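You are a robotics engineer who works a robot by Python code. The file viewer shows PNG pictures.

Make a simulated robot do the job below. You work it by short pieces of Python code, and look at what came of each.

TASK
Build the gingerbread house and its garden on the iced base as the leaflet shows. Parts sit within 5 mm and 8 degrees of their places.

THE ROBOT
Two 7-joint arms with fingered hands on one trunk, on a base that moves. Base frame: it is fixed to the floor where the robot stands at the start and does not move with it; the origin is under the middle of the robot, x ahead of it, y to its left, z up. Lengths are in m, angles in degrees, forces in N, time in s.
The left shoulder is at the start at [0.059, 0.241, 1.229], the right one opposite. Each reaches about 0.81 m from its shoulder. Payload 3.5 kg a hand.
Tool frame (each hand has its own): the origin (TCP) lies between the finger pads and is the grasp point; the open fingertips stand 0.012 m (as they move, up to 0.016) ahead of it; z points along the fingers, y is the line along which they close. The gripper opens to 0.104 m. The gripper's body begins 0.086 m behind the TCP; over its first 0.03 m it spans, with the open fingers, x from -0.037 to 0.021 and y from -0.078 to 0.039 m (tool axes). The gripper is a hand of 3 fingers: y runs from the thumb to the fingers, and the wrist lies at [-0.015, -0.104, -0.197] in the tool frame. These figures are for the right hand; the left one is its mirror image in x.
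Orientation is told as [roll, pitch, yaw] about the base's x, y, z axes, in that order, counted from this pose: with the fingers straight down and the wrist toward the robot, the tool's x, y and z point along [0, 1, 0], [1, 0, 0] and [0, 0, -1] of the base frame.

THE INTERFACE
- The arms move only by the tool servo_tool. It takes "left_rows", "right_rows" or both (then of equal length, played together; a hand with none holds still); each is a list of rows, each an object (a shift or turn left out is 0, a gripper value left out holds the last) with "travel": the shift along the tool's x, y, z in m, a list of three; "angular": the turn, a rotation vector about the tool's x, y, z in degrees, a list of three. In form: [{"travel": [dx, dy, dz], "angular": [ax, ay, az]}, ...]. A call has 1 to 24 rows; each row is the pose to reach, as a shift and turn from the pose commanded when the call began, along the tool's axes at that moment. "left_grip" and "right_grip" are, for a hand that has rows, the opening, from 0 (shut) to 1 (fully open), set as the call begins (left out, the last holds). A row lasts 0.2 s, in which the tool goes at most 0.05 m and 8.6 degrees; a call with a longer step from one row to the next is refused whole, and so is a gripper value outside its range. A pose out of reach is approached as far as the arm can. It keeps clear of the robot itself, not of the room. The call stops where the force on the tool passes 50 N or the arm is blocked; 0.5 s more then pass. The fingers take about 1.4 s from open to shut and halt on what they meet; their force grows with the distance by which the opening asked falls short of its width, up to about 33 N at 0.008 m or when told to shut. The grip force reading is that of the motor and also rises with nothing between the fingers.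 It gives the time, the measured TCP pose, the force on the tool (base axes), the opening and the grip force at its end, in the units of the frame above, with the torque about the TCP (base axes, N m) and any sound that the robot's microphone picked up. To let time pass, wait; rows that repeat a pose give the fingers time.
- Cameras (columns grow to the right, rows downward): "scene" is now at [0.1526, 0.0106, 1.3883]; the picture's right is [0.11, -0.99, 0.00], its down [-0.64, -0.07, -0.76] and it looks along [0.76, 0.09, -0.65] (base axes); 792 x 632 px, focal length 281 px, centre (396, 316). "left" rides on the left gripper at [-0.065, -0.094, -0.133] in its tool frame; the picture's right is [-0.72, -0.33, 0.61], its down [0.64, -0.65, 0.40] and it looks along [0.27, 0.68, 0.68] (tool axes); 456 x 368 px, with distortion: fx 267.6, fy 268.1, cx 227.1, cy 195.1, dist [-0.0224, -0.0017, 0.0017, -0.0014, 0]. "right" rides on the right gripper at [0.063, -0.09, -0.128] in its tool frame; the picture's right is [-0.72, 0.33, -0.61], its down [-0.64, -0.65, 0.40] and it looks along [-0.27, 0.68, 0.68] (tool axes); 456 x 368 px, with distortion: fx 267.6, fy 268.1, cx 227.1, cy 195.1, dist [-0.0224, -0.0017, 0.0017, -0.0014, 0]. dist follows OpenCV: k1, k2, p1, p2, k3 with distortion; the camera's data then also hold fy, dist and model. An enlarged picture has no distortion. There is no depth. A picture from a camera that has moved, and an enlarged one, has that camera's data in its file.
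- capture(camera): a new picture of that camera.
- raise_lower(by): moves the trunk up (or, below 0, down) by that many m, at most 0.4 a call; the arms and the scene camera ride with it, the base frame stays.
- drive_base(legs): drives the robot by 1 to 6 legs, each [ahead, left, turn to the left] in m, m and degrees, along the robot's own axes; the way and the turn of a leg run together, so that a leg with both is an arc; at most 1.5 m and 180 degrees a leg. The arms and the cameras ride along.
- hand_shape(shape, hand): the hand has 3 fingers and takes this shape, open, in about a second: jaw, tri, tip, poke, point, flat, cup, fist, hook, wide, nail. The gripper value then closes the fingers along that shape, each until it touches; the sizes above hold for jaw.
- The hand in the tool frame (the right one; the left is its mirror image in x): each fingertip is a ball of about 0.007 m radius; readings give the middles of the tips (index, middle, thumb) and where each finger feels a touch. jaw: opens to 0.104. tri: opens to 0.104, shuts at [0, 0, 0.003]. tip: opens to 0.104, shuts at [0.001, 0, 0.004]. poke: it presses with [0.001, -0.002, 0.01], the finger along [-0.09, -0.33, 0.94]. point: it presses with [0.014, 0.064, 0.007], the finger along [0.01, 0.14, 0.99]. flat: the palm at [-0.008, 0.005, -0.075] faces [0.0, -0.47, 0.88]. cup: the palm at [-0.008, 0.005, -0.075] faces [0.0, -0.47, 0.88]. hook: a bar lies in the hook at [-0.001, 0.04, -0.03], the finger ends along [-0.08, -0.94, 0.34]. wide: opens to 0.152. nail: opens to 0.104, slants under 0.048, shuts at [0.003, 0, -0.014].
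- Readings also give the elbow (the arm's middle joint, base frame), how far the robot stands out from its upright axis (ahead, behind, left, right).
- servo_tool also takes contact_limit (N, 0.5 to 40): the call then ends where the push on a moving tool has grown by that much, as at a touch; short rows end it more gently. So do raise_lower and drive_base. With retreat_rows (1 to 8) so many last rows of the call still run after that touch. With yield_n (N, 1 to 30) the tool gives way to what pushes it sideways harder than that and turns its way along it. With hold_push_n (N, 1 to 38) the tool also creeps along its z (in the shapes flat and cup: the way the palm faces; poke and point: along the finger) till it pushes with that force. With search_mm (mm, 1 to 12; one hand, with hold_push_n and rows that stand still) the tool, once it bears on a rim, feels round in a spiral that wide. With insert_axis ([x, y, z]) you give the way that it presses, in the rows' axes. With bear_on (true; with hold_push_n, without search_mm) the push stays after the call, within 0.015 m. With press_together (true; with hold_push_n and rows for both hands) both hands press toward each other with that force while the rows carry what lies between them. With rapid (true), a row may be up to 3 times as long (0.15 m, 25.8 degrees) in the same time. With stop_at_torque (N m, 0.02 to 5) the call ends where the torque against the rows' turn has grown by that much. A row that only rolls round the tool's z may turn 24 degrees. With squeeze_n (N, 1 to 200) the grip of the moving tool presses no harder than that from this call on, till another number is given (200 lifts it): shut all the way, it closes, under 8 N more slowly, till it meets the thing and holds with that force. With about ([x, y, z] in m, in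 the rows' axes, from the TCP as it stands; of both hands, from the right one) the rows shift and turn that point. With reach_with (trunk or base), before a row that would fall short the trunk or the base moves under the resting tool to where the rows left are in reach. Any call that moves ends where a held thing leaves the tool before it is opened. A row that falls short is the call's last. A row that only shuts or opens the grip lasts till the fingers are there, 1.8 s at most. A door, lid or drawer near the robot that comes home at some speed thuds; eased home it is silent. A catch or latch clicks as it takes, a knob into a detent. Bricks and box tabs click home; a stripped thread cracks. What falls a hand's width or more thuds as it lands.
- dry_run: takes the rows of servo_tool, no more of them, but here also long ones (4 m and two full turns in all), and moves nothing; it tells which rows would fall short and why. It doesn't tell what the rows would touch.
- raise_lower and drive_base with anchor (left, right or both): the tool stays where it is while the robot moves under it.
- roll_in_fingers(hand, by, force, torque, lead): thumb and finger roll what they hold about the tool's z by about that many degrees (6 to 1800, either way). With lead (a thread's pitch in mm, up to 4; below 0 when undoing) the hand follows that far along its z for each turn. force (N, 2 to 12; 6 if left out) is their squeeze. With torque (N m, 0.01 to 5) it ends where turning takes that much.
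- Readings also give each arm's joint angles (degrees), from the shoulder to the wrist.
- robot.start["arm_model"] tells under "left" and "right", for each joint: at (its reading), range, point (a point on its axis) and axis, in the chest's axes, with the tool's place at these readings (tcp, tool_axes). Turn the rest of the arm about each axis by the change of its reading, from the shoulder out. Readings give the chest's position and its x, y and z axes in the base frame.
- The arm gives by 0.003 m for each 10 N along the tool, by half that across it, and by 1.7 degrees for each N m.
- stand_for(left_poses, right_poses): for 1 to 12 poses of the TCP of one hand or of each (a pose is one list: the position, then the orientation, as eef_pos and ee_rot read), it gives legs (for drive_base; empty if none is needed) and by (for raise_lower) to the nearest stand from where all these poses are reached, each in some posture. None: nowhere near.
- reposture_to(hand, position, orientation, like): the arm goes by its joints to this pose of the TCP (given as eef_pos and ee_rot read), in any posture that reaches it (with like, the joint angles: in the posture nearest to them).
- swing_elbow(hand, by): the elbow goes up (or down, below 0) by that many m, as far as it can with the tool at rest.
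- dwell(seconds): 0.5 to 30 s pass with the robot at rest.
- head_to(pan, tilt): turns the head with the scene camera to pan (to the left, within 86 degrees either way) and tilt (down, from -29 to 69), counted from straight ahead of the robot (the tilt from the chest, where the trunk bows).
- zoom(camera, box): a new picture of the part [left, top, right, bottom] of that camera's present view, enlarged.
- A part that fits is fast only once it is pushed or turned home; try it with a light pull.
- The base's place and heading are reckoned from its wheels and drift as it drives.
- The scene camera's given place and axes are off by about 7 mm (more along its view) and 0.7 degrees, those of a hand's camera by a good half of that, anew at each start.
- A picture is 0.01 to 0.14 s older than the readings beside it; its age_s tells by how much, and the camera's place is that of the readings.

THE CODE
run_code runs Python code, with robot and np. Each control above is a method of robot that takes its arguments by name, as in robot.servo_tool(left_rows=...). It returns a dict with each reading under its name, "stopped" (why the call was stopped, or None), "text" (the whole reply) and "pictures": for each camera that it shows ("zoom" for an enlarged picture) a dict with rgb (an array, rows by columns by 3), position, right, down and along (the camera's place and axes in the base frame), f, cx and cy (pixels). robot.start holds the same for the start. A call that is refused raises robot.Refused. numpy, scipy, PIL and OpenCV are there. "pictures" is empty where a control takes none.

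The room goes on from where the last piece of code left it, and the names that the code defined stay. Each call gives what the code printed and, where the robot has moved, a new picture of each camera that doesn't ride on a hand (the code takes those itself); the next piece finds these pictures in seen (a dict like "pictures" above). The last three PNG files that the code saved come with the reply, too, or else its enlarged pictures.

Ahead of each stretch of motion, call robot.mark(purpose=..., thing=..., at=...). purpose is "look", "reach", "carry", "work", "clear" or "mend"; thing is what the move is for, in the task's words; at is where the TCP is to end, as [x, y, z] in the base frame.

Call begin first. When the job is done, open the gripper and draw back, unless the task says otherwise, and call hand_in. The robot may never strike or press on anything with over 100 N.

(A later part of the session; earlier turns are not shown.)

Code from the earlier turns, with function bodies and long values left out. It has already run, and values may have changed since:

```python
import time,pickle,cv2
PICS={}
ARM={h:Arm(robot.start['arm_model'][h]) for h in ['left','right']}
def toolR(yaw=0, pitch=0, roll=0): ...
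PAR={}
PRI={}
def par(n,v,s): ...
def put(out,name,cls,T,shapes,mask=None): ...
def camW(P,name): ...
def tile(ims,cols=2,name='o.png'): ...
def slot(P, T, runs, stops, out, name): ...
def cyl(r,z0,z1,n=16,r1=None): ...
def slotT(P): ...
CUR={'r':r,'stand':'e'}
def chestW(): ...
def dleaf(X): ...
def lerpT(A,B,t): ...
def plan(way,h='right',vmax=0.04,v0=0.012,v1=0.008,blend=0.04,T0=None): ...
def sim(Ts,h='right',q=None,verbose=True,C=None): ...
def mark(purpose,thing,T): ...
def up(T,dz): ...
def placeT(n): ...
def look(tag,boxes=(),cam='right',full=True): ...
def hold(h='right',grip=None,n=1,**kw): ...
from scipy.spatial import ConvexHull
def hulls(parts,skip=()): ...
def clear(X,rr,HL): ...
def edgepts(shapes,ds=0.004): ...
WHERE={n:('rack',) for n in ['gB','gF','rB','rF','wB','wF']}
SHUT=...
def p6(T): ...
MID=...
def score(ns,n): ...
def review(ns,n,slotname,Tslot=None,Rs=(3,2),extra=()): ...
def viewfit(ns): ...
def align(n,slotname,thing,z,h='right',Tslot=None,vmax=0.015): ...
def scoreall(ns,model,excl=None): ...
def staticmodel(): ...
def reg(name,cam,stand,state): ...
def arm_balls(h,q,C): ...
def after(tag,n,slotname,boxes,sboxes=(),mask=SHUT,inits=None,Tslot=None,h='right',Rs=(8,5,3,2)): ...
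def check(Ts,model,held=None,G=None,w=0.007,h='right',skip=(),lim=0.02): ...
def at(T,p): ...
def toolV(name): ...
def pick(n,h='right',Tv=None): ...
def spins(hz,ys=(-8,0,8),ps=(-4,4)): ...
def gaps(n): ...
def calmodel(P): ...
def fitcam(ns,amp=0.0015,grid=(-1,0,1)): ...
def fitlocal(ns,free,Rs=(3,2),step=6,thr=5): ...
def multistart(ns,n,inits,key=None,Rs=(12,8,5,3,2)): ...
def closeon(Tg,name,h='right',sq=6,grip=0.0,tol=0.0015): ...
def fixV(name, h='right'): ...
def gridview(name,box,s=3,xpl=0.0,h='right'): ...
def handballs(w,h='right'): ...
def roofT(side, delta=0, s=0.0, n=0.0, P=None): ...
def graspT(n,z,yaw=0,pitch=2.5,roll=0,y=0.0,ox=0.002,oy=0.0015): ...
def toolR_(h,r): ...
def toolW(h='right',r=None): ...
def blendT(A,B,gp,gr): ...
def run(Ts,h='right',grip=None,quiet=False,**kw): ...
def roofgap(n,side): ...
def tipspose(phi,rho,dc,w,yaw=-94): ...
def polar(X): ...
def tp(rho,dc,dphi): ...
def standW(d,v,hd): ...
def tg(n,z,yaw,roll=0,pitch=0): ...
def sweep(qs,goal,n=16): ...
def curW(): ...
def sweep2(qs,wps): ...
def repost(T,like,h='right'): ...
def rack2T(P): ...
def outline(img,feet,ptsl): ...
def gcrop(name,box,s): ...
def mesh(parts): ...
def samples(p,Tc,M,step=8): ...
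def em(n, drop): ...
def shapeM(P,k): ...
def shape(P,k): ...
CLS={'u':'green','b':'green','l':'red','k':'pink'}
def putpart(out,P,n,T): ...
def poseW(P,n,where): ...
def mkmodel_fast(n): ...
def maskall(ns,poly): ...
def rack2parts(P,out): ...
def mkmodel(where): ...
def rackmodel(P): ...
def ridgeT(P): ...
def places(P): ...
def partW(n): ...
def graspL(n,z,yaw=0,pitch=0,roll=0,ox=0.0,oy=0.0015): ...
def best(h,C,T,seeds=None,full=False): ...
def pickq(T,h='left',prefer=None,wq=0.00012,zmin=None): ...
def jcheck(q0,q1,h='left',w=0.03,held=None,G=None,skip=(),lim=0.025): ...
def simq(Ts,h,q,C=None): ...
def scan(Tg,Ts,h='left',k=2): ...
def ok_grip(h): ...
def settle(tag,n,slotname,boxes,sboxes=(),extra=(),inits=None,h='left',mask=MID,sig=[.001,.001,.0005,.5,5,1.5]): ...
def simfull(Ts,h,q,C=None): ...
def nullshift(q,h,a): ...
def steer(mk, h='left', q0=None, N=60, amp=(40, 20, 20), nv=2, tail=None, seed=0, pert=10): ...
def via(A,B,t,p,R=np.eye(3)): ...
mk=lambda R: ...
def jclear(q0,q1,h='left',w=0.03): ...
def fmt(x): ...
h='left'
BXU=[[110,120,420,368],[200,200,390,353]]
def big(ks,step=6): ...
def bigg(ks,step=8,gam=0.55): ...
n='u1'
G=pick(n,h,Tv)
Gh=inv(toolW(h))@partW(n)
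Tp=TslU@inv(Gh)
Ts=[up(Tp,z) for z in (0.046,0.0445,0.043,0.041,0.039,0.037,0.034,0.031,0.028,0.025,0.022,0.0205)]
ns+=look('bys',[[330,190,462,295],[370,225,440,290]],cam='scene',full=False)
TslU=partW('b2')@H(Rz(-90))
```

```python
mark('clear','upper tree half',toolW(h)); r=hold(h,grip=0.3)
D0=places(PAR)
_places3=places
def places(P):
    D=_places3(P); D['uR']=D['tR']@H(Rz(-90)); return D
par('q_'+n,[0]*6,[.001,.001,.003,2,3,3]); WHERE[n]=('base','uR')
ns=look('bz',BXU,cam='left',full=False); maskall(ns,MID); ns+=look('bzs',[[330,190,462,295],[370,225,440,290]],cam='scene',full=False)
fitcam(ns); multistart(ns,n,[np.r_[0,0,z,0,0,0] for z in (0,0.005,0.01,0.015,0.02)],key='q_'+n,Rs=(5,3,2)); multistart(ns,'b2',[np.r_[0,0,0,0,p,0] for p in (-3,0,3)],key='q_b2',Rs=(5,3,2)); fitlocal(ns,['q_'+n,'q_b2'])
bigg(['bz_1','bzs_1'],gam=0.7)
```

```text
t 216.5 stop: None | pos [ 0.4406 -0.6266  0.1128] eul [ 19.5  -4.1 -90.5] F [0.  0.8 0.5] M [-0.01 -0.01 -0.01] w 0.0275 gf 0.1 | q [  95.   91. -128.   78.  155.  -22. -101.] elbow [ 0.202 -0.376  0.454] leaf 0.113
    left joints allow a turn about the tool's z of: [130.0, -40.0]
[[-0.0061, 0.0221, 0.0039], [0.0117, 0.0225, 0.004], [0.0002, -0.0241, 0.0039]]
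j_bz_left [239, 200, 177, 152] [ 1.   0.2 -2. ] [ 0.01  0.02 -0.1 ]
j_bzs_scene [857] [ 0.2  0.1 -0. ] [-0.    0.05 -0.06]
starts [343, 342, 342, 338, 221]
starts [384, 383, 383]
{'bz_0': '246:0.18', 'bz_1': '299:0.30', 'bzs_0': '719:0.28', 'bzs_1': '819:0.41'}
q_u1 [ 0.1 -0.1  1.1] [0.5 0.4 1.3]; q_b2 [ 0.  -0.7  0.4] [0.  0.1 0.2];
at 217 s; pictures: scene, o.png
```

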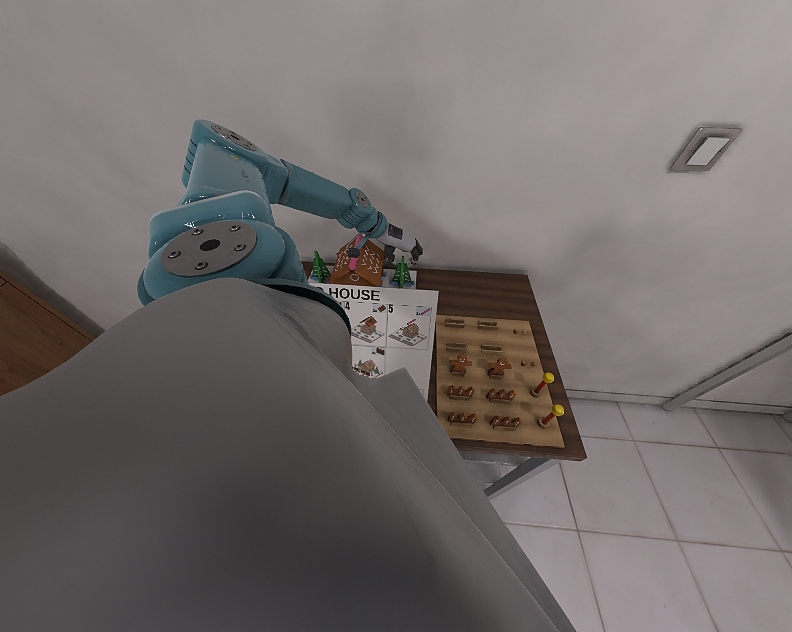

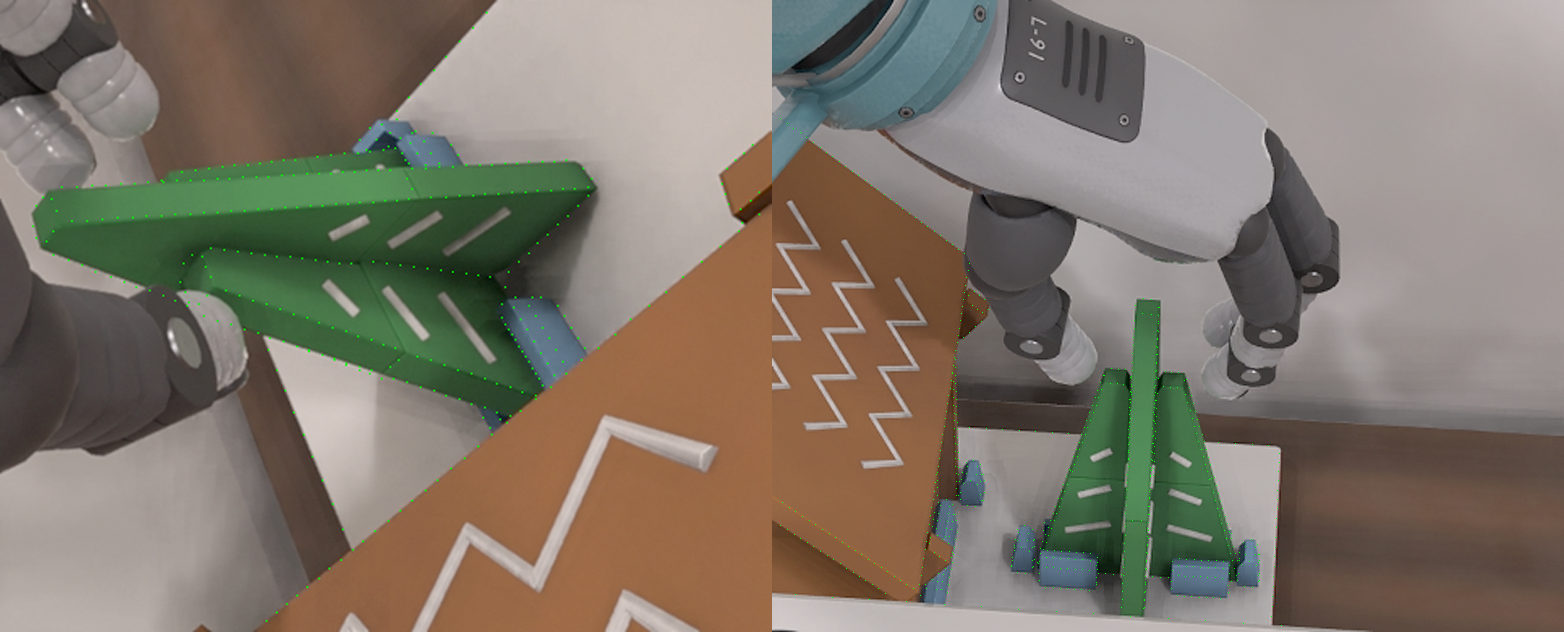

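```python
tile([PICS[k]['rgb'] for k in ['br_r','bs_r','bt_r']],3)
```

```text
at 217 s; pictures: o.png
```

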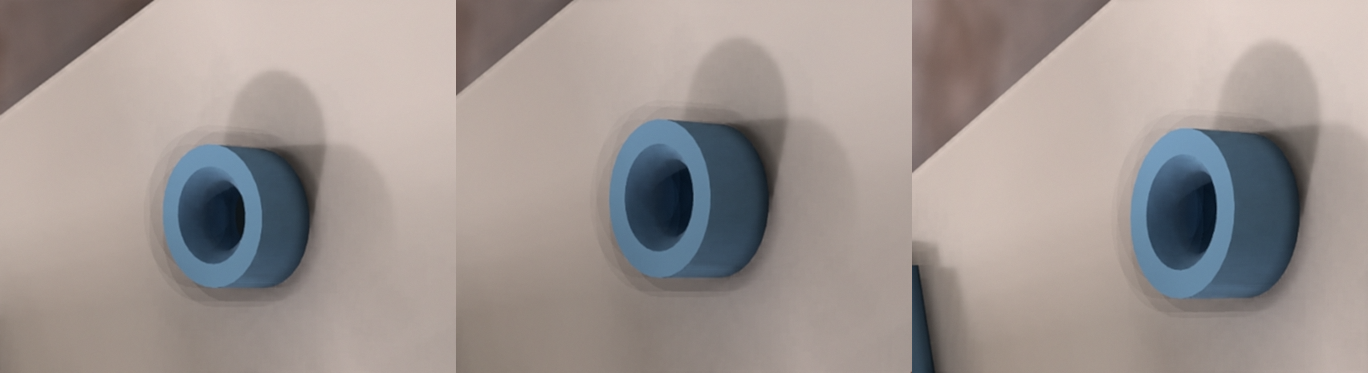

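```python
from scipy.optimize import least_squares
from scipy import ndimage as ndi
def ringmask(k):
    im=PICS[k]['rgb'].astype(float); m=(im[...,2]-im[...,0])>8
    m=ndi.binary_fill_holes(ndi.binary_closing(m,iterations=2)); l,nn=ndi.label(m); s=ndi.sum(m,l,range(1,nn+1)); m=l==(1+np.argmax(s))
    top=m&(im[...,2]>0.88*np.percentile(im[...,2][m],92)); 
    return m,top
def outline(m):
    c=max(cv2.findContours(m.astype(np.uint8),cv2.RETR_EXTERNAL,cv2.CHAIN_APPROX_NONE)[0],key=len)[:,0,:].astype(float); return c
def projW(k,X):
    T=camW(PAR,k); p=PICS[k]; Y=ap(inv(T),X); return np.c_[p['f']*Y[:,0]/Y[:,2]+p['cx'],p['f']*Y[:,1]/Y[:,2]+p['cy']]
an=np.arange(72)*np.pi/36; dirs=np.c_[np.cos(an[::2]),np.sin(an[::2])]
def circ(x,y,r,z): return np.c_[x+r*np.cos(an),y+r*np.sin(an),np.full(len(an),z)]
OUT={k:outline(ringmask(k)[0]) for k in ['br_r','bs_r','bt_r']}
def resid(x,ks):
    out=[]
    for k in ks:
        U=projW(k,ap(slotT(PAR),np.vstack([circ(x[0],x[1],x[2],0),circ(x[0],x[1],x[2],x[3])])))
        out+=list((U@dirs.T).max(0)-(OUT[k]@dirs.T).max(0)-0.5)
    return np.array(out)
for ks in (['br_r'],['bs_r'],['bt_r'],['br_r','bs_r','bt_r']):
    s=least_squares(resid,[-0.03,0.126,0.011,0.015],args=(ks,),x_scale=1e-3); print(ks,(s.x*1000).round(2),s.fun.std().round(2))
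ims=[]
for k in OUT:
    im=PICS[k]['rgb'].copy()
    for r_,z in [(s.x[2],0),(s.x[2],s.x[3]),(0.0075,s.x[3])]:
        for u,v in projW(k,ap(slotT(PAR),circ(s.x[0],s.x[1],r_,z))): cv2.circle(im,(int(round(u)),int(round(v))),1,(0,255,0),-1)
    ims.append(im)
tile(ims,3)
```

```text
['br_r'] [-30.16 125.78  11.12  14.05] 0.25
['bs_r'] [-30.3  125.82  11.1   14.03] 0.26
['bt_r'] [-30.18 125.86  11.11  14.12] 0.23
['br_r', 'bs_r', 'bt_r'] [-30.2  125.81  11.1   14.11] 0.38
at 217 s; pictures: o.png
```

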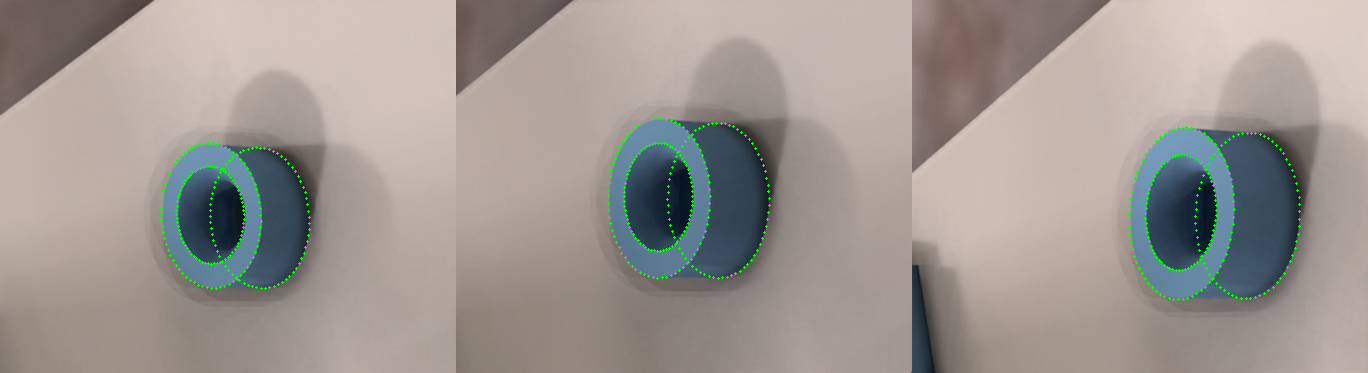

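```python
par('lamp',[-0.0302,0.1258,0.0111,0.0141,0.0075],[.0005,.0005,.0003,.0003,.0003])
def basemodel(P,out):
    T=slotT(P); D=places(P); hh=P['house']
    for n,Tl in D.items():
        Tl=T@Tl; k=n[0]
        if k=='g': slot(P,Tl,[(-hh[3],hh[3])],hh[5],out,'s'+n)
        if k=='w': slot(P,Tl,[(-hh[4],hh[4])],0,out,'s'+n)
        if k=='t': t=P['tree']; slot(P,Tl,[(t[2],t[3]),(-t[3],-t[2])],t[4],out,'s'+n)
        if k=='m': t=P['man']; slot(P,Tl,[(-t[2],t[2])],t[3],out,'s'+n)
        if k=='f': t=P['fen']; slot(P,Tl,[(-t[3],t[3])],t[4],out,'s'+n)
        if k=='l':
            t=P['lamp']; put(out,'s'+n,'blue',Tl,[cyl(t[2],0,t[3],20)],'smooth')
print({k:placeT(k)[:3,3].round(3).tolist() for k in ['lL','lR','mL','mR','fL1','fL2','fR1','fR2']})
print({k:partW(k)[:3,3].round(3).tolist() for k in ['l1','l2','m1','m2','f1','f2','f3','f4']})
print('shoulder',ap(chestW(),ARM[h].pt[1]).round(3))
ns=look('bzl',[[515,365,585,435]],cam='scene',full=False); fitcam(ns); big(ns,step=5)
```

```text
{'lL': [0.343, -0.372, 0.02], 'lR': [0.338, -0.624, 0.02], 'mL': [0.312, -0.442, 0.02], 'mR': [0.31, -0.552, 0.02], 'fL1': [0.255, -0.444, 0.02], 'fL2': [0.256, -0.37, 0.02], 'fR1': [0.253, -0.548, 0.02], 'fR2': [0.251, -0.622, 0.02]}
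{'l1': [0.099, -0.948, 0.017], 'l2': [0.029, -0.947, 0.017], 'm1': [0.144, -0.776, 0.017], 'm2': [0.142, -0.866, 0.017], 'f1': [0.085, -0.775, 0.017], 'f2': [0.083, -0.865, 0.017], 'f3': [0.025, -0.773, 0.017], 'f4': [0.023, -0.864, 0.017]}
shoulder [-0.064 -0.521  0.472]
j_bzl_scene [199] [0.1 0.2 0.2] [ 0.01  0.06 -0.06]
at 217 s; pictures: o.png
```

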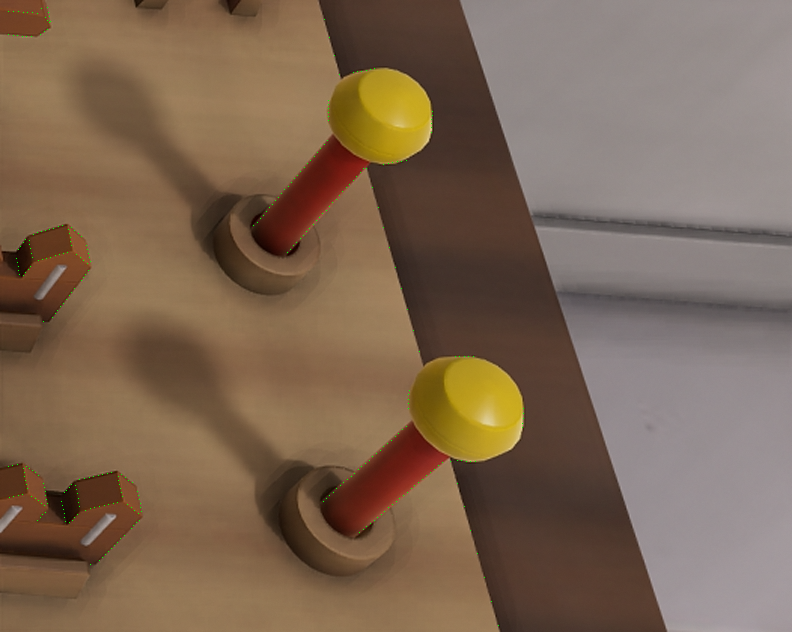

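```python
ns=look('bzm',[[540,395,575,425],[530,365,565,395]],cam='scene',full=False)
PAR['j_bzm_scene']=PAR['j_bzl_scene'].copy()
def ymask(k):
    im=PICS[k]['rgb'].astype(float); m=(im[...,1]-im[...,2]>45)&(im[...,1]>0.7*im[...,0])&(im[...,2]<0.55*im[...,1])
    m=ndi.binary_fill_holes(ndi.binary_closing(m,iterations=3)); l,nn=ndi.label(m); s=ndi.sum(m,l,range(1,nn+1)); return l==(1+np.argmax(s))
ims=[]
for k,nn in zip(ns,['l2','l1']):
    im=(255*(PICS[k]['rgb']/255.)**1.3).astype(np.uint8).copy(); g=im[...,1].astype(float); hp=np.clip(128+8*(g-ndi.gaussian_filter(g,6)),0,255).astype(np.uint8); im=np.dstack([hp]*3).copy()
    for r_,z,c in [(0.012,0.074,(0,255,0)),(0.008,0.085,(255,0,0))]:
        for u,v in projW(k,ap(partW(nn),circ(0,0,r_,z))): cv2.circle(im,(int(round(u)),int(round(v))),1,c,-1)
    ims.append(im)
tile(ims,2)
```

```text
at 217 s; pictures: o.png
```

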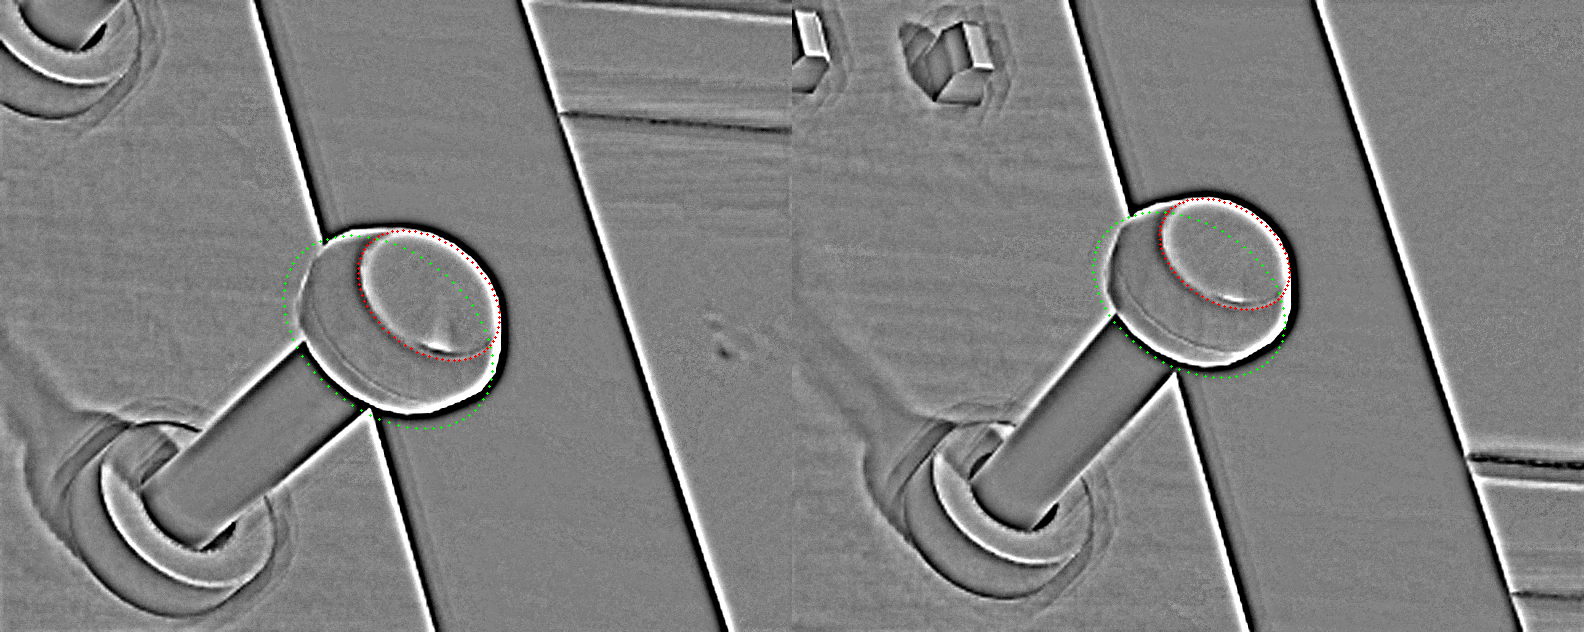

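```python
_shapeM=shapeM
def shapeM(P,k):
    if k!='l': return _shapeM(P,k)
    r_,zc,rh,hh,rt=P['lp']; c=rh*0.7071
    S=[cyl(r_,0,zc-c,24)+('sil',),cyl(c,zc-c,zc,16,rh)+('sil',),cyl(rh,zc,zc+c,16,c)+('smooth',),cyl(c,zc+c,zc+rh,16,0.0005)+('sil',)]
    Vx,n=cyl(r_,0,0.0002,12); S.append((Vx,n,list(range(n)))); return S
def putpart(out,P,n,T):
    for i,(Vx,nn,mk) in enumerate(shapeM(P,n[0])): out.append((n,'yellow' if n[0]=='l' and i in(1,2,3) else CLS.get(n[0],'gin'),ap(T,Vx),nn,mk))
par('lp',[0.0049,0.077,0.011,0.011,0.0071],[.0003,.0005,.0003,.0003,.0003])
def hclear(Ts,HL,w,held=None,G=None,i0=0,i1=None):
    hp,hr=handballs(w,h); a=(9,'');b=(9,''); E=None if held is None else edgepts(held)
    for i,T in enumerate(Ts):
        X=ap(T,hp); c=clear(X,hr,HL); l=(dleaf(X)-hr).min()
        if l<c[0]: c=(l,'leaf')
        if c[0]<a[0]: a=(c[0],'%s@%d'%(c[1],i))
        if E is not None and i>=i0 and (i1 is None or i<len(Ts)-i1):
            X=ap(T@G,E); c=clear(X,0,HL); l=dleaf(X).min()
            if l<c[0]: c=(l,'leaf')
            if c[0]<b[0]: b=(c[0],'%s@%d'%(c[1],i))
    return 'hand %.0f %s'%(a[0]*1000,a[1])+('' if E is None else ' part %.0f %s'%(b[0]*1000,b[1]))
def sf(res): return 'q%s cl%.0f mg%.0f st%.0f s6 %.0f'%(res[0].round().astype(int).tolist(),res[1]*1000,res[2],res[3],res[4])
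T0=toolW(h); q0=np.array(CUR['r']['left_joint angles']); C=chestW()
import time; t_=time.time()
for n in ('l1','l2'):
  for yaw in (-60,-90,-120,-150):
    for pit,rol in [(0,0),(-15,0),(0,-15),(0,15)]:
        Tg=graspL(n,0.080,yaw=yaw,pitch=pit,roll=rol,ox=-0.0015,oy=0.001)
        way=[up(T0,0.06),via(T0,Tg,0.3,[0.35,-0.76,0.19]),via(T0,Tg,0.8,[0.2,-0.92,0.17]),up(Tg,0.06),Tg]
        Ts=plan(way,h=h); res=simfull(Ts,h,q0,C)
        if res[1]>0.01: print(n,yaw,pit,rol,sf(res))
print(time.time()-t_)
```

```text
l1 -60 0 0 q[75, 40, -102, 106, 31, -62, 84] cl22 mg20 st20 s6 24
l1 -60 -15 0 q[81, 35, -104, 94, 57, -61, 69] cl42 mg20 st21 s6 24
l1 -60 0 -15 q[73, 47, -100, 106, 32, -45, 86] cl18 mg20 st17 s6 24
l1 -60 0 15 q[76, 31, -104, 103, 29, -78, 80] cl13 mg20 st23 s6 24
l1 -90 0 0 q[78, 45, -105, 102, 46, -38, 46] cl27 mg20 st15 s6 24
l1 -90 -15 0 q[84, 36, -107, 91, 69, -48, 32] cl42 mg20 st17 s6 24
l1 -90 0 -15 q[83, 45, -112, 93, 81, -22, 23] cl45 mg20 st14 s6 22
l1 -90 0 15 q[76, 41, -104, 107, 28, -55, 53] cl12 mg20 st16 s6 24
l1 -120 0 0 q[84, 43, -111, 90, 99, -27, -25] cl42 mg20 st13 s6 24
l1 -120 -15 0 q[86, 34, -109, 84, 91, -45, -14] cl48 mg20 st14 s6 24
l1 -120 0 -15 q[80, 39, -105, 74, 127, -42, -46] cl58 mg20 st13 s6 24
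l1 -120 0 15 q[80, 45, -108, 102, 52, -30, 9] cl18 mg20 st13 s6 24
l1 -150 0 0 q[82, 36, -107, 73, 128, -49, -77] cl66 mg20 st13 s6 24
l1 -150 -15 0 q[85, 30, -109, 76, 109, -53, -56] cl63 mg20 st13 s6 24
l1 -150 0 -15 q[79, 24, -105, 49, 137, -69, -79] cl57 mg20 st13 s6 24
l1 -150 0 15 q[83, 43, -110, 89, 115, -30, -72] cl45 mg20 st13 s6 24
l2 -60 0 0 q[74, 32, -103, 111, 27, -73, 92] cl22 mg20 st20 s6 24
l2 -60 -15 0 q[81, 28, -104, 100, 52, -67, 80] cl40 mg20 st21 s6 24
l2 -60 0 -15 q[70, 41, -100, 112, 25, -56, 96] cl22 mg20 st17 s6 24
l2 -60 0 15 q[75, 22, -104, 105, 29, -87, 87] cl12 mg20 st23 s6 24
l2 -90 0 0 q[76, 39, -103, 109, 35, -48, 59] cl26 mg20 st15 s6 24
l2 -90 -15 0 q[83, 30, -107, 98, 61, -53, 47] cl42 mg20 st17 s6 24
l2 -90 0 -15 q[80, 42, -110, 103, 53, -28, 53] cl35 mg20 st14 s6 24
l2 -90 0 15 q[74, 33, -104, 112, 24, -65, 61] cl10 mg20 st16 s6 24
l2 -120 0 0 q[87, 38, -116, 100, 75, -25, 6] cl41 mg20 st13 s6 24
l2 -120 -15 0 q[87, 29, -111, 93, 81, -44, 4] cl48 mg20 st14 s6 24
l2 -120 0 -15 q[83, 36, -111, 86, 118, -32, -30] cl58 mg20 st13 s6 24
l2 -120 0 15 q[77, 40, -105, 109, 38, -39, 25] cl16 mg20 st13 s6 24
l2 -150 0 0 q[84, 33, -111, 85, 121, -39, -62] cl68 mg20 st13 s6 24
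l2 -150 -15 0 q[87, 26, -112, 85, 102, -48, -41] cl64 mg20 st13 s6 24
l2 -150 0 -15 q[81, 25, -107, 66, 133, -58, -68] cl65 mg20 st13 s6 24
l2 -150 0 15 q[89, 37, -119, 99, 97, -21, -46] cl45 mg20 st13 s6 21
4.455584526062012
at 217 s; pictures: none, as the robot has not moved
```

```python
def slerpR(A,B,t): return lerpT(A,B,t)[:3,:3]
def pathway(A,B,pts,upA,upB,endB=0.0,ts=None):
    P=[up(A,upA)[:3,3]]+[np.array(p,float) for p in pts]+[up(B,upB)[:3,3]]
    s=np.r_[0,np.cumsum([np.linalg.norm(a-b) for a,b in zip(P[:-1],P[1:])])]; s/=s[-1]
    if ts is not None: s[1:-1]=ts
    return [H(slerpR(A,B,t),p) for t,p in zip(s,P)]+[up(B,endB)]
def evalmove(T0,way,q,W,w,skip=(),kind=None,G=None,label='',i0=2,i1=None):
    Ts=plan(way,h=h,T0=T0); res=simfull(Ts,h,q,C); HL=hulls(mkmodel(W)(PAR),skip)
    print(label,len(Ts),sf(res),hclear(Ts,HL,w,None if kind is None else shape(PAR,kind),G,i0,i1)); return res[0],Ts
for k in ['l1','l2','m1','m2','f1','f2','f3','f4']:
    if 'q_'+k not in PAR: par('q_'+k,[0]*6,[.001,.001,.0005,.5,5,1.5])
W=dict(WHERE); T=T0; q=q0
for n,sl,yp,ys in [('l1','lL',-150,-160),('l2','lR',-155,-165)]:
    Tg=graspL(n,0.080,yaw=yp,ox=-0.0015,oy=0.001)
    pts=[[0.33,-0.77,0.18]] if n=='l1' else [[0.30,-0.50,0.17],[0.29,-0.77,0.165]]
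    q,Ts=evalmove(T,pathway(T,Tg,pts,0.055,0.055),q,W,0.045,skip=[n],label='reach '+n)
    G=inv(Tg)@partW(n); Tp=placeT(sl)@H(Rz(ys-yp))@inv(G)
    pts=[[0.29,-0.77,0.19]]+([[0.30,-0.50,0.175]] if sl=='lL' else [])
    q,Ts=evalmove(Tg,pathway(Tg,Tp,pts,0.08,0.06,0.0),q,W,0.022,skip=[n],kind='l',G=G,label='carry '+n,i1=4)
    W[n]=('base',sl); T=Tp
Wl=dict(W); Tl_=T; ql=q
```

```text
reach l1 16 q[82, 36, -107, 73, 128, -49, -77] cl41 mg21 st13 s6 24 hand 19 l2@15
carry l1 22 q[78, 86, -137, 41, 152, -90, -169] cl78 mg3 st11 s6 49 hand 24 rB@16 part 18 rB@17
reach l2 23 q[88, 31, -117, 82, 131, -40, -73] cl58 mg7 st13 s6 40 hand 14 l1@0
carry l2 17 q[83, 69, -118, 55, 140, -84, -138] cl71 mg24 st6 s6 41 hand 35 gB@16 part 13 m2@5
at 217 s; pictures: none, as the robot has not moved
```

```python
def flip(q):
    q=q.copy(); q[4]=q[4]-180 if q[4]>0 else q[4]+180; q[5]=-q[5]; q[6]=q[6]+180 if q[6]<0 else q[6]-180; return q
GZ=dict(u=0.0715,l=0.080,m=0.058,f=0.031)
def chain(items,W,T,q,prevleft=False):
    W=dict(W)
    for n,sl,pit,rol in items:
        Tg=graspL(n,GZ[n[0]],yaw=181,pitch=pit,roll=rol,ox=-0.0025)
        zt=0.17
        pts=([[0.285,-0.50,zt]] if T[1,3]>-0.46 else [])+[[0.28,-0.77,0.16]]
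        q,Ts=evalmove(T,pathway(T,Tg,pts,max(0.05,0.15-T[2,3]),max(0.05,0.13-Tg[2,3])),q,W,0.03,skip=[n],label='reach '+n)
        G=inv(Tg)@partW(n); Tp=placeT(sl)@inv(G)
        pts=[[0.27,-0.78,0.17]]+([[0.28,-0.53,0.17]] if sl[1]=='L' else [])
        q,Ts=evalmove(Tg,pathway(Tg,Tp,pts,0.15-Tg[2,3],max(0.06,0.15-Tp[2,3]),0.0),q,W,0.03,skip=[n],kind=n[0],G=G,label='  carry '+n+sl,i1=4)
        W[n]=('base',sl); T=Tp
    return W,T,q
items=[('m1','mL',2,0),('m2','mR',2,0),('f1','fL2',2,-10),('f2','fL1',2,0),('f3','fR1',2,-15),('f4','fR2',2,0)]
chain(items,Wl,Tl_,ql); print(); qf,ok=ARM[h].ik(inv(C)@Tl_,flip(ql),it=50); print(ok,qf.round()); _=chain(items,Wl,Tl_,qf)
```

```text
reach m1 12 q[85, 55, -119, 86, 132, -62, -113] cl48 mg26 st9 s6 62 hand 7 l2@0
  carry m1mL 17 q[89, 86, -136, 61, 134, -85, -164] cl45 mg8 st11 s6 63 hand -8 rB@16 part 45 rF@12
reach m2 18 q[85, 37, -119, 65, 142, -67, -116] cl69 mg11 st8 s6 67 hand -3 rB@0
  carry m2mR 15 q[88, 75, -131, 63, 136, -83, -152] cl80 mg16 st6 s6 67 hand -9 rF@14 part 22 l2@10
reach f1 16 q[86, 43, -128, 87, 136, -58, -104] cl15 mg16 st10 s6 58 hand -4 rF@0
  carry f1fL2 22 q[96, 95, -146, 74, 120, -79, -155] cl12 mg0 st12 s6 58 hand 12 leaf@2 part 46 leaf@2
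reach f2 22 q[81, 36, -117, 75, 136, -58, -108] cl41 mg7 st9 s6 58 hand 11 f4@21
  carry f2fL1 21 q[99, 93, -145, 77, 127, -76, -156] cl51 mg2 st8 s6 58 hand 7 m1@20 part 51 m2@14
reach f3 21 q[85, 38, -127, 92, 133, -54, -91] cl14 mg6 st12 s6 54 hand 12 f2@0
  carry f3fR1 19 q[88, 71, -137, 75, 130, -77, -133] cl15 mg10 st13 s6 55 hand 7 m2@18 part 47 leaf@4
reach f4 19 q[85, 33, -124, 85, 138, -47, -102] cl47 mg10 st9 s6 47 hand 12 f3@0
  carry f4fR2 17 q[88, 70, -133, 75, 138, -70, -141] cl52 mg14 st8 s6 47 hand 13 sfR2@16 part 78 m2@12

True [  83.   69. -118.   55.  -40.   84.   42.]
reach m1 12 q[85, 55, -119, 86, -48, 62, 67] cl48 mg28 st9 s6 62 hand 7 l2@0
  carry m1mL 17 q[89, 86, -136, 61, -46, 85, 16] cl45 mg11 st11 s6 63 hand -8 rB@16 part 45 rF@12
reach m2 18 q[85, 37, -119, 66, -38, 67, 64] cl69 mg13 st8 s6 67 hand -3 rB@0
  carry m2mR 15 q[88, 75, -131, 63, -44, 83, 28] cl80 mg16 st6 s6 67 hand -9 rF@14 part 22 l2@10
reach f1 16 q[86, 43, -128, 87, -44, 58, 76] cl15 mg16 st10 s6 58 hand -4 rF@0
  carry f1fL2 22 q[96, 95, -146, 74, -60, 79, 25] cl12 mg0 st11 s6 58 hand 12 leaf@2 part 46 leaf@2
reach f2 22 q[81, 36, -117, 75, -44, 58, 72] cl41 mg7 st9 s6 58 hand 11 f4@21
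  carry f2fL1 21 q[99, 93, -145, 78, -53, 76, 24] cl51 mg2 st8 s6 58 hand 7 m1@20 part 51 m2@14
reach f3 21 q[85, 38, -127, 92, -47, 54, 89] cl14 mg6 st12 s6 54 hand 12 f2@0
  carry f3fR1 19 q[88, 71, -137, 75, -50, 77, 47] cl15 mg10 st13 s6 55 hand 7 m2@18 part 47 leaf@4
reach f4 19 q[85, 33, -124, 85, -42, 47, 78] cl47 mg10 st9 s6 47 hand 12 f3@0
  carry f4fR2 17 q[88, 70, -133, 75, -42, 70, 39] cl52 mg14 st8 s6 47 hand 13 sfR2@16 part 78 m2@12
at 217 s; pictures: none, as the robot has not moved
```

```python
def hc(T,HL,w):
    hp,hr=handballs(w,h); X=ap(T,hp); c=clear(X,hr,HL); l=(dleaf(X)-hr).min()
    if l<c[0]: c=(l,'leaf')
    return '%3.0f%-4s'%(c[0]*1000,c[1])
HLs=hulls(mkmodel(Wl)(PAR),['m1','m2'])
for sl in ('mL','mR'):
  for yaw in (180,0):
    print(sl,yaw,'rows pitch, cols roll -30..30')
    for pit in (2,-4,-8,-12,-16,-20) if yaw==180 else (0,-6,-12,-18):
        print(pit,[hc(placeT(sl)@H(toolR(yaw,pit,rol),[0,0,0.060]),HLs,0.025) for rol in (-30,-20,-10,0,10,20,30)])
```

```text
mL 180 rows pitch, cols roll -30..30
2 ['-20k   ', '-13rB  ', '-10rB  ', ' -8rB  ', ' -5rB  ', ' -5rB  ', ' -5rB  ']
-4 ['-14k   ', ' -8rB  ', ' -6rB  ', ' -4rB  ', ' -3rB  ', ' -3rB  ', ' -3rB  ']
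-8 ['-10k   ', ' -5rB  ', ' -3rB  ', ' -2rB  ', ' -2rB  ', ' -0rB  ', ' -1rB  ']
-12 [' -6k   ', ' -1rB  ', ' -1rB  ', '  0rB  ', '  1rB  ', '  2rB  ', '  1rB  ']
-16 [' -1k   ', '  2rB  ', '  3rB  ', '  4rB  ', '  4rB  ', '  4rB  ', '  4rB  ']
-20 ['  5rB  ', '  6rB  ', '  7rB  ', '  7rB  ', '  7rB  ', '  6rB  ', '  6rB  ']
mL 0 rows pitch, cols roll -30..30
0 [' -4rB  ', ' -5rB  ', ' -6rB  ', ' -7rB  ', '-10rB  ', '-11rB  ', '-12rB  ']
-6 [' -7rB  ', ' -8rB  ', '-10rB  ', '-10rB  ', '-10rB  ', '-11rB  ', '-13rB  ']
-12 [' -9rB  ', '-11rB  ', '-10rB  ', '-12rB  ', '-11rB  ', '-13rB  ', '-18rB  ']
-18 ['-11rB  ', '-12rB  ', '-10rB  ', '-10rB  ', '-13rB  ', '-12rB  ', '-21rB  ']
mR 180 rows pitch, cols roll -30..30
2 [' -5rF  ', ' -5rF  ', ' -6rF  ', ' -8rF  ', '-11rF  ', '-14rF  ', '-14k   ']
-4 [' -3rF  ', ' -2rF  ', ' -4rF  ', ' -4rF  ', ' -7rF  ', ' -9rF  ', ' -9rF  ']
-8 [' -1rF  ', ' -0rF  ', ' -2rF  ', ' -2rF  ', ' -3rF  ', ' -5rF  ', ' -6rF  ']
-12 ['  2rF  ', '  2rF  ', '  1rF  ', ' -0rF  ', ' -1rF  ', ' -2rF  ', ' -3rF  ']
-16 ['  4rF  ', '  4rF  ', '  4rF  ', '  3rF  ', '  2rF  ', '  2rF  ', '  1rF  ']
-20 ['  6rF  ', '  6rF  ', '  7rF  ', '  7rF  ', '  6rF  ', '  5rF  ', '  4rF  ']
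mR 0 rows pitch, cols roll -30..30
0 [' -9rF  ', '-12rF  ', '-11rF  ', '-12rF  ', '-10rF  ', '-10rF  ', '-11rF  ']
-6 ['-17rF  ', '-13rF  ', '-14rF  ', '-11rF  ', '-11rF  ', '-11rF  ', '-10rF  ']
-12 ['-20rF  ', '-15k   ', '-12rF  ', '-12rF  ', '-10rF  ', '-10rF  ', '-11rF  ']
-18 ['-25k   ', '-17rF  ', '-13gB  ', '-12rF  ', '-12gB  ', '-12rF  ', '-11gB  ']
at 217 s; pictures: none, as the robot has not moved
```

```python
from scipy.spatial import cKDTree
def surf(parts,skip=(),res=0.001,only=None):
    P_=[];N_=[]
    for it in parts:
        if it[0] in skip or it[0]=='leaf' or (only is not None and it[0] not in only): continue
        V_=it[2]; hu=ConvexHull(V_)
        for tri in V_[hu.simplices]:
            L=max(np.linalg.norm(tri-np.roll(tri,1,0),axis=1)); m=max(1,int(L/res)); i,j=np.meshgrid(np.arange(m+1),np.arange(m+1)); k=i+j<=m
            X=tri[0]+np.outer(i[k]/m,tri[1]-tri[0])+np.outer(j[k]/m,tri[2]-tri[0]); P_.append(X); N_+= [it[0]]*len(X)
    X=np.vstack(P_); return cKDTree(X),np.array(N_)
St=inv(slotT(PAR))
for it in mkmodel(Wl)(PAR):
    if it[0] in('rB','k','gB'): X=ap(St,it[2]); X=X[X[:,0]<0]; print(it[0],(X*1000).round().astype(int).tolist()[:8])
KD=surf(mkmodel(Wl)(PAR),only=['rB','rF','k','gB','wB','wF','l1','l2','u1','u2','b1','b2'],res=0.0015)
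def hc2(T,KD,w):
    hp,hr=handballs(w,h); X=ap(T,hp); d,i=KD[0].query(X); d=d-hr; j=d.argmin(); l=(dleaf(X)-hr).min()
    return '%3.0f%s:%d'%(d[j]*1000,KD[1][i[j]],j) if d[j]<l else '%3.0fleaf'%(l*1000)
for sl,sg in (('mL',1),('mR',-1)):
  for zz in (0.060,0.066):
    for w in (0.007,0.016):
      for pit in (2,-3):
        print(sl,zz,w,pit,[hc2(placeT(sl)@H(toolR(180,pit,sg*rol),[0,0,zz]),KD,w) for rol in (0,10,20,30,40,50)])
```

```text
gB [[-8, -66, 0], [-8, 65, 0], [-8, 65, 75], [-9, 9, 122], [-9, -10, 122], [-8, -66, 75], [-1, -66, 0], [-1, 65, 0]]
gB [[-8, 61, 71], [-8, 67, 66], [-8, 76, 76], [-8, 70, 82], [-1, 61, 71], [-1, 67, 66], [-1, 76, 77], [-1, 70, 82]]
gB [[-8, -62, 71], [-8, -68, 66], [-8, -77, 76], [-8, -71, 82], [-1, -62, 71], [-1, -68, 66], [-1, -77, 77], [-1, -71, 82]]
rB [[-25, 69, 81], [-25, 9, 131], [-25, 64, 76], [-25, 5, 126]]
k [[-19, 8, 134], [-19, 8, 136], [-19, 7, 139], [-19, 6, 140], [-19, 4, 142], [-19, 2, 143], [-19, -1, 143], [-19, -3, 143]]
mL 0.06 0.007 2 [' -4rB:46', ' -2rB:45', ' -0rB:45', '  1rB:44', '  1rB:44', '  4rB:44']
mL 0.06 0.007 -3 ['  0rB:46', '  2rB:45', '  3rB:44', '  3rB:44', '  3rB:44', '  5rB:44']
mL 0.06 0.016 2 [' -6rB:45', ' -4rB:45', ' -2rB:44', ' -2rB:44', ' -1rB:44', '  2rB:44']
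mL 0.06 0.016 -3 [' -2rB:45', ' -0rB:44', '  0rB:44', '  1rB:44', '  1rB:44', '  3rB:44']
mL 0.066 0.007 2 [' -1rB:45', '  1rB:44', '  2rB:44', '  3rB:44', '  3rB:44', '  4rB:44']
mL 0.066 0.007 -3 ['  2rB:45', '  4rB:44', '  5rB:44', '  6rB:44', '  6rB:43', '  6rB:43']
mL 0.066 0.016 2 [' -3rB:45', ' -1rB:44', ' -0rB:44', '  1rB:43', '  1rB:43', '  1rB:43']
mL 0.066 0.016 -3 ['  0rB:44', '  2rB:44', '  2rB:43', '  3rB:43', '  3rB:43', '  3rB:43']
mR 0.06 0.007 2 [' -4rF:46', ' -2rF:45', ' -0rF:45', '  1rF:44', '  1rF:44', '  3rF:44']
mR 0.06 0.007 -3 [' -0rF:46', '  1rF:45', '  3rF:44', '  3rF:44', '  3rF:44', '  4rF:44']
mR 0.06 0.016 2 [' -6rF:45', ' -4rF:45', ' -3rF:44', ' -2rF:44', ' -1rF:44', '  1rF:44']
mR 0.06 0.016 -3 [' -2rF:45', ' -0rF:45', '  0rF:44', '  1rF:44', '  1rF:44', '  2rF:44']
mR 0.066 0.007 2 [' -2rF:45', '  1rF:44', '  2rF:44', '  3rF:44', '  3rF:44', '  3rF:44']
mR 0.066 0.007 -3 ['  2rF:45', '  4rF:44', '  5rF:44', '  5rF:44', '  6rF:44', '  5rF:44']
mR 0.066 0.016 2 [' -3rF:45', ' -2rF:44', ' -1rF:44', '  1rF:44', '  1rF:43', '  1rF:43']
mR 0.066 0.016 -3 ['  0rF:44', '  1rF:44', '  2rF:43', '  3rF:43', '  3rF:43', '  2rF:43']
at 217 s; pictures: none, as the robot has not moved
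```

```python
from matplotlib.path import Path as MPath
```

```text
Traceback (most recent call last):
  File "code155", line 2, in <module>
    from matplotlib.path import Path as MPath
ModuleNotFoundError: No module named 'matplotlib'
at 217 s; pictures: none, as the robot has not moved
```

```python
def facemap(kind):
    im=np.zeros((500,400),np.uint8)
    for Vx,nn in shape(PAR,kind): cv2.fillPoly(im,[np.round(np.c_[200+Vx[:nn,1]*5000,20+Vx[:nn,2]*5000]).astype(np.int32)],1)
    return ndi.distance_transform_edt(im)/5000
FM={k:facemap(k) for k in 'mf'}
TIPS=np.array([[-0.006,0.007,0.004],[0.011,0.007,0.004],[0,-0.008,0.003]])
def facemargin(kind,Tin):
    X=ap(Tin,TIPS); return np.array([FM[kind][int(round(20+z*5000)),int(round(200+y*5000))] for x,y,z in X])
def hcn(T,KD,w):
    hp,hr=handballs(w,h); X=ap(T,hp); d,i=KD[0].query(X); d=d-hr; j=d.argmin(); return d[j],KD[1][i[j]],j
for sl,sg in (('mL',1),('mR',-1)):
    for rol in (10,20,30,40,50):
        res=[]
        for e in np.arange(0,0.022,0.001):
            for zz in np.arange(0.038,0.07,0.001):
                Tin=H(toolR(180,1,sg*rol),[0,sg*e,zz]); fm=facemargin('m',Tin)
                if fm.min()>=0.0028:
                    c=min(hcn(up(placeT(sl)@Tin,dz),KD,w) for dz,w in ((0,0.016),(0.012,0.007),(0.025,0.007))); res.append((c[0]+0.3*fm.min(),c,e,zz,fm))
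        res.sort(key=lambda x:-x[0]); b=res[0]; print(sl,rol,'clear %.1f %s:%d'%(b[1][0]*1000,b[1][1],b[1][2]),'e %.3f z %.3f'%b[2:4],(b[4]*1000).round(1))
```

```text
mL 10 clear 0.4 rB:45 e 0.017 z 0.048 [3.4 3.4 4.4]
mL 20 clear 5.9 rB:45 e 0.017 z 0.046 [2.8 3.2 5.4]
mL 30 clear 1.7 rB:46 e 0.005 z 0.042 [3.2 5.2 8. ]
mL 40 clear 4.5 l1:51 e 0.009 z 0.049 [4.6 3.1 2.8]
mL 50 clear -6.0 l1:52 e 0.006 z 0.048 [5.7 3.3 3.4]
mR 10 clear -3.6 rF:45 e 0.012 z 0.049 [3.2 3.4 3.4]
mR 20 clear 1.1 rF:45 e 0.013 z 0.048 [3.  2.9 4.4]
mR 30 clear -1.8 rF:45 e 0.001 z 0.039 [5.3 2.8 8.6]
mR 40 clear 3.1 rF:44 e 0.006 z 0.056 [6.9 3.4 2.9]
mR 50 clear 3.6 rF:44 e 0.002 z 0.057 [5.8 3.2 5.3]
at 217 s; pictures: none, as the robot has not moved
```

```python
ims=[]
for k,st,w in [('bys_1','by',0.0051),('bzs_1','bz',0.031)]:
    im=PICS[k]['rgb'].copy(); Tt=toolV(st+'_0'); hp,hr=handballs(w,h); X=ap(Tt,hp); U=projW(k,X); dist=ap(inv(camW(PAR,k)),X)[:,2]
    for j,((u,v),r_,d_) in enumerate(zip(U,hr,dist)):
        if 36<=j<54: cv2.circle(im,(int(u),int(v)),int(r_*PICS[k]['f']/d_),(255,0,0),1)
    ims.append(im[80:460,140:600])
tile([cv2.resize(i,None,fx=1.6,fy=1.6,interpolation=cv2.INTER_CUBIC) for i in ims],2)
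def mangrasp(sg,rol,pit=1,back=0.007): return H(toolR(180,pit,sg*rol),[0,0,0.061])@H(None,[-0.0025,0,-back])
for sl,sg in (('mL',1),('mR',-1)):
    for lean in (0,2.5):
      for w in (0.0051,0.013):
        out=[]
        for rol in (0,10,20,25,30,35,40):
            Tin=mangrasp(sg,rol); c=min(hcn(up(placeT(sl)@H(Ry(-lean))@Tin,dz),KD,w) for dz in (0,0.01,0.02)); out.append('%d:%.1f%s:%d'%(rol,c[0]*1000,c[1],c[2]))
        print(sl,lean,w,out,(facemargin('m',Tin)*1000).round(1))
```

```text
mL 0 0.0051 ['0:2.0rB:45', '10:3.7rB:44', '20:5.2rB:43', '25:5.4rB:43', '30:5.6rB:43', '35:5.8rB:43', '40:6.5rB:43'] [2.2 2.5 6.5]
mL 0 0.013 ['0:-0.1rB:44', '10:1.9rB:44', '20:2.6rB:43', '25:2.9rB:43', '30:3.1rB:43', '35:3.4rB:43', '40:4.1rB:43'] [2.2 2.5 6.5]
mL 2.5 0.0051 ['0:5.8rB:45', '10:7.6rB:44', '20:8.8rB:44', '25:9.2rB:43', '30:9.3rB:43', '35:9.4rB:43', '40:9.7rB:43'] [2.2 2.5 6.5]
mL 2.5 0.013 ['0:4.1rB:44', '10:5.7rB:44', '20:6.5rB:43', '25:6.7rB:43', '30:6.8rB:43', '35:6.9rB:43', '40:7.3rB:43'] [2.2 2.5 6.5]
mR 0 0.0051 ['0:-0.9rF:45', '10:2.0rF:44', '20:3.7rF:44', '25:4.5rF:44', '30:5.1rF:43', '35:5.4rF:43', '40:5.5rF:43'] [2.5 2.2 6.6]
mR 0 0.013 ['0:-2.4rF:45', '10:-0.1rF:44', '20:1.9rF:43', '25:2.2rF:43', '30:2.5rF:43', '35:2.8rF:43', '40:3.0rF:43'] [2.5 2.2 6.6]
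mR 2.5 0.0051 ['0:3.4rF:45', '10:6.1rF:44', '20:7.6rF:44', '25:8.2rF:44', '30:8.8rF:44', '35:9.2rF:44', '40:9.3rF:43'] [2.5 2.2 6.6]
mR 2.5 0.013 ['0:1.7rF:45', '10:4.0rF:44', '20:5.6rF:44', '25:6.1rF:43', '30:6.4rF:43', '35:6.6rF:43', '40:6.7rF:43'] [2.5 2.2 6.6]
at 217 s; pictures: o.png
```

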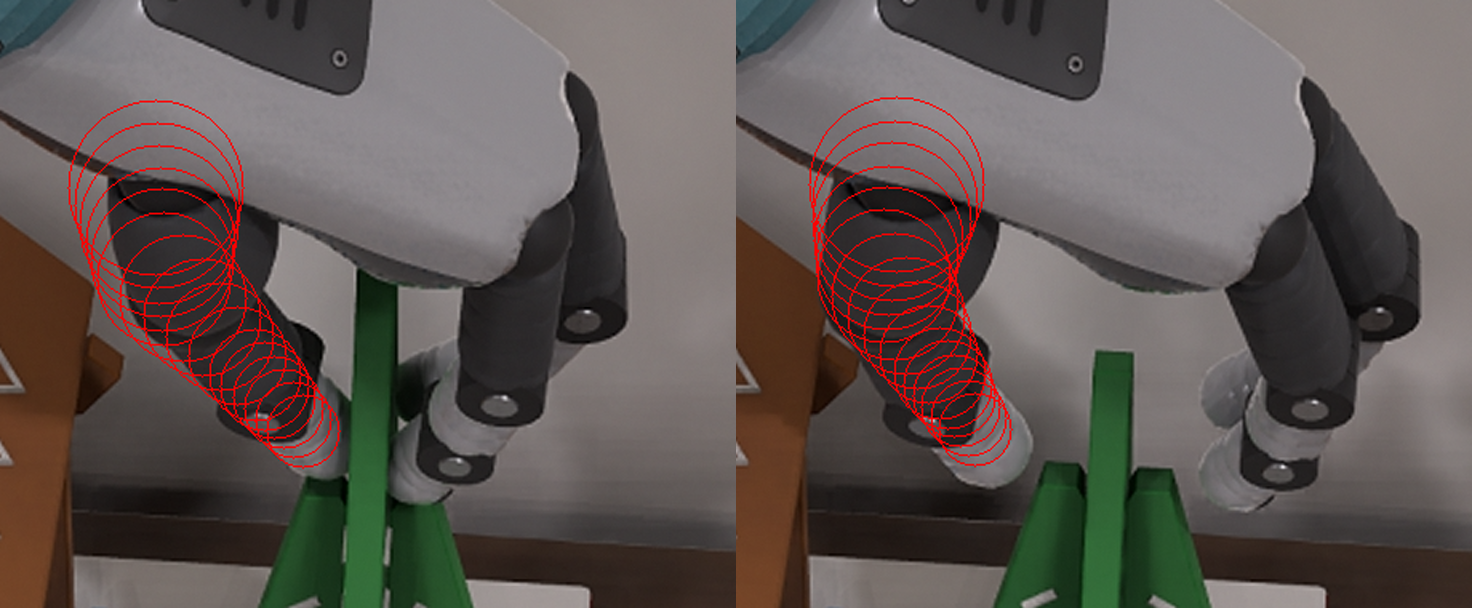

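```python
def seq(T,q,W,items):
    W=dict(W)
    for n,sl,Tin,dyaw in items:
        Tg=partW(n)@Tin; k=n[0]
        zt=0.17
        pts=([[0.285,-0.50,zt]] if T[1,3]>-0.46 else [])+([[0.28,-0.77,0.16]] if T[0,3]<0.4 else [[0.35,-0.76,0.18]])
        q,Ts=evalmove(T,pathway(T,Tg,pts,max(0.055,0.15-T[2,3]),max(0.05,0.13-Tg[2,3])),q,W,0.03 if k!='l' else 0.042,skip=[n],label='reach '+n)
        G=inv(Tg)@partW(n); Tp=placeT(sl)@H(Rz(dyaw))@H(Ry(-2 if k=='m' else 0))@inv(G); zc={'m':0.165,'l':0.195,'f':0.15}[k]
        pts=[[0.27,-0.78,zc]]+([[0.28,-0.53,zc]] if sl[1]=='L' else [])
        q,Ts=evalmove(Tg,pathway(Tg,Tp,pts,zc-0.02-Tg[2,3],zc-0.015-Tp[2,3],0.0),q,W,0.013 if k!='l' else 0.022,skip=[n],kind=k,G=G,label='  carry '+n+sl,i1=4)
        W[n]=('base',sl); T=Tp
    return T,q,W
def lampgrasp(yaw,pit=0,rol=0): return H(toolR(yaw,pit,rol),[0,0,0.0765])@H(None,[-0.0015,0.001,-0.0035])
items=[('m2','mL',mangrasp(1,22),0),('m1','mR',mangrasp(-1,22),0),('l1','lL',lampgrasp(-150),0),('l2','lR',lampgrasp(-155),-5)]
A_=seq(T0,q0,WHERE,items); print(); qf,ok=ARM[h].ik(inv(C)@T0,flip(q0),it=50); print(ok,qf.round()); B_=seq(T0,qf,WHERE,items)
```

```text
reach m2 17 q[83, 53, -115, 84, 141, -49, -131] cl55 mg20 st11 s6 24 hand 11 u1@0
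  carry m2mL 17 q[156, 122, -143, 60, 90, -113, -172] cl-1000 mg0 st99 s6 0 hand 2 rB@16 part 38 m1@2
reach m1 16 q[94, 32, -143, 69, 152, -74, -111] cl8 mg0 st20 s6 74 hand 2 rB@0
  carry m1mR 14 q[95, 62, -145, 62, 134, -86, -135] cl79 mg0 st13 s6 75 hand 2 rF@13 part 43 rF@9
reach l1 16 q[93, 30, -129, 73, 153, -41, -90] cl89 mg0 st7 s6 41 hand -2 rF@0
  carry l1lL 22 q[165, 115, -146, 40, 83, -113, -150] cl19 mg0 st21 s6 42 hand 31 m2@21 part 15 m2@16
reach l2 22 q[98, 24, -135, 82, 157, -33, -89] cl23 mg0 st14 s6 33 hand 12 l1@0
  carry l2lR 17 q[97, 67, -144, 56, 155, -78, -140] cl69 mg0 st8 s6 34 hand 33 gB@16 part 46 f2@3

True [  95.   91. -128.   78.  -25.   22.   79.]
reach m2 17 q[83, 53, -115, 84, -39, 49, 49] cl55 mg22 st11 s6 24 hand 11 u1@0
  carry m2mL 17 q[94, 94, -141, 59, -35, 84, -7] cl63 mg6 st9 s6 50 hand 2 rB@16 part 38 m1@2
reach m1 16 q[84, 39, -119, 69, -47, 82, 79] cl63 mg12 st11 s6 82 hand 2 rB@0
  carry m1mR 14 q[85, 67, -126, 62, -57, 91, 49] cl71 mg11 st13 s6 83 hand 2 rF@13 part 43 rF@9
reach l1 16 q[86, 34, -114, 73, -44, 46, 100] cl77 mg18 st7 s6 46 hand -2 rF@0
  carry l1lL 22 q[84, 87, -146, 40, -19, 89, 16] cl79 mg0 st18 s6 47 hand 31 m2@21 part 15 m2@16
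reach l2 22 q[89, 30, -119, 82, -47, 39, 106] cl51 mg5 st17 s6 39 hand 12 l1@0
  carry l2lR 17 q[86, 70, -123, 56, -37, 81, 45] cl69 mg24 st6 s6 40 hand 33 gB@16 part 46 f2@3
at 217 s; pictures: none, as the robot has not moved
```

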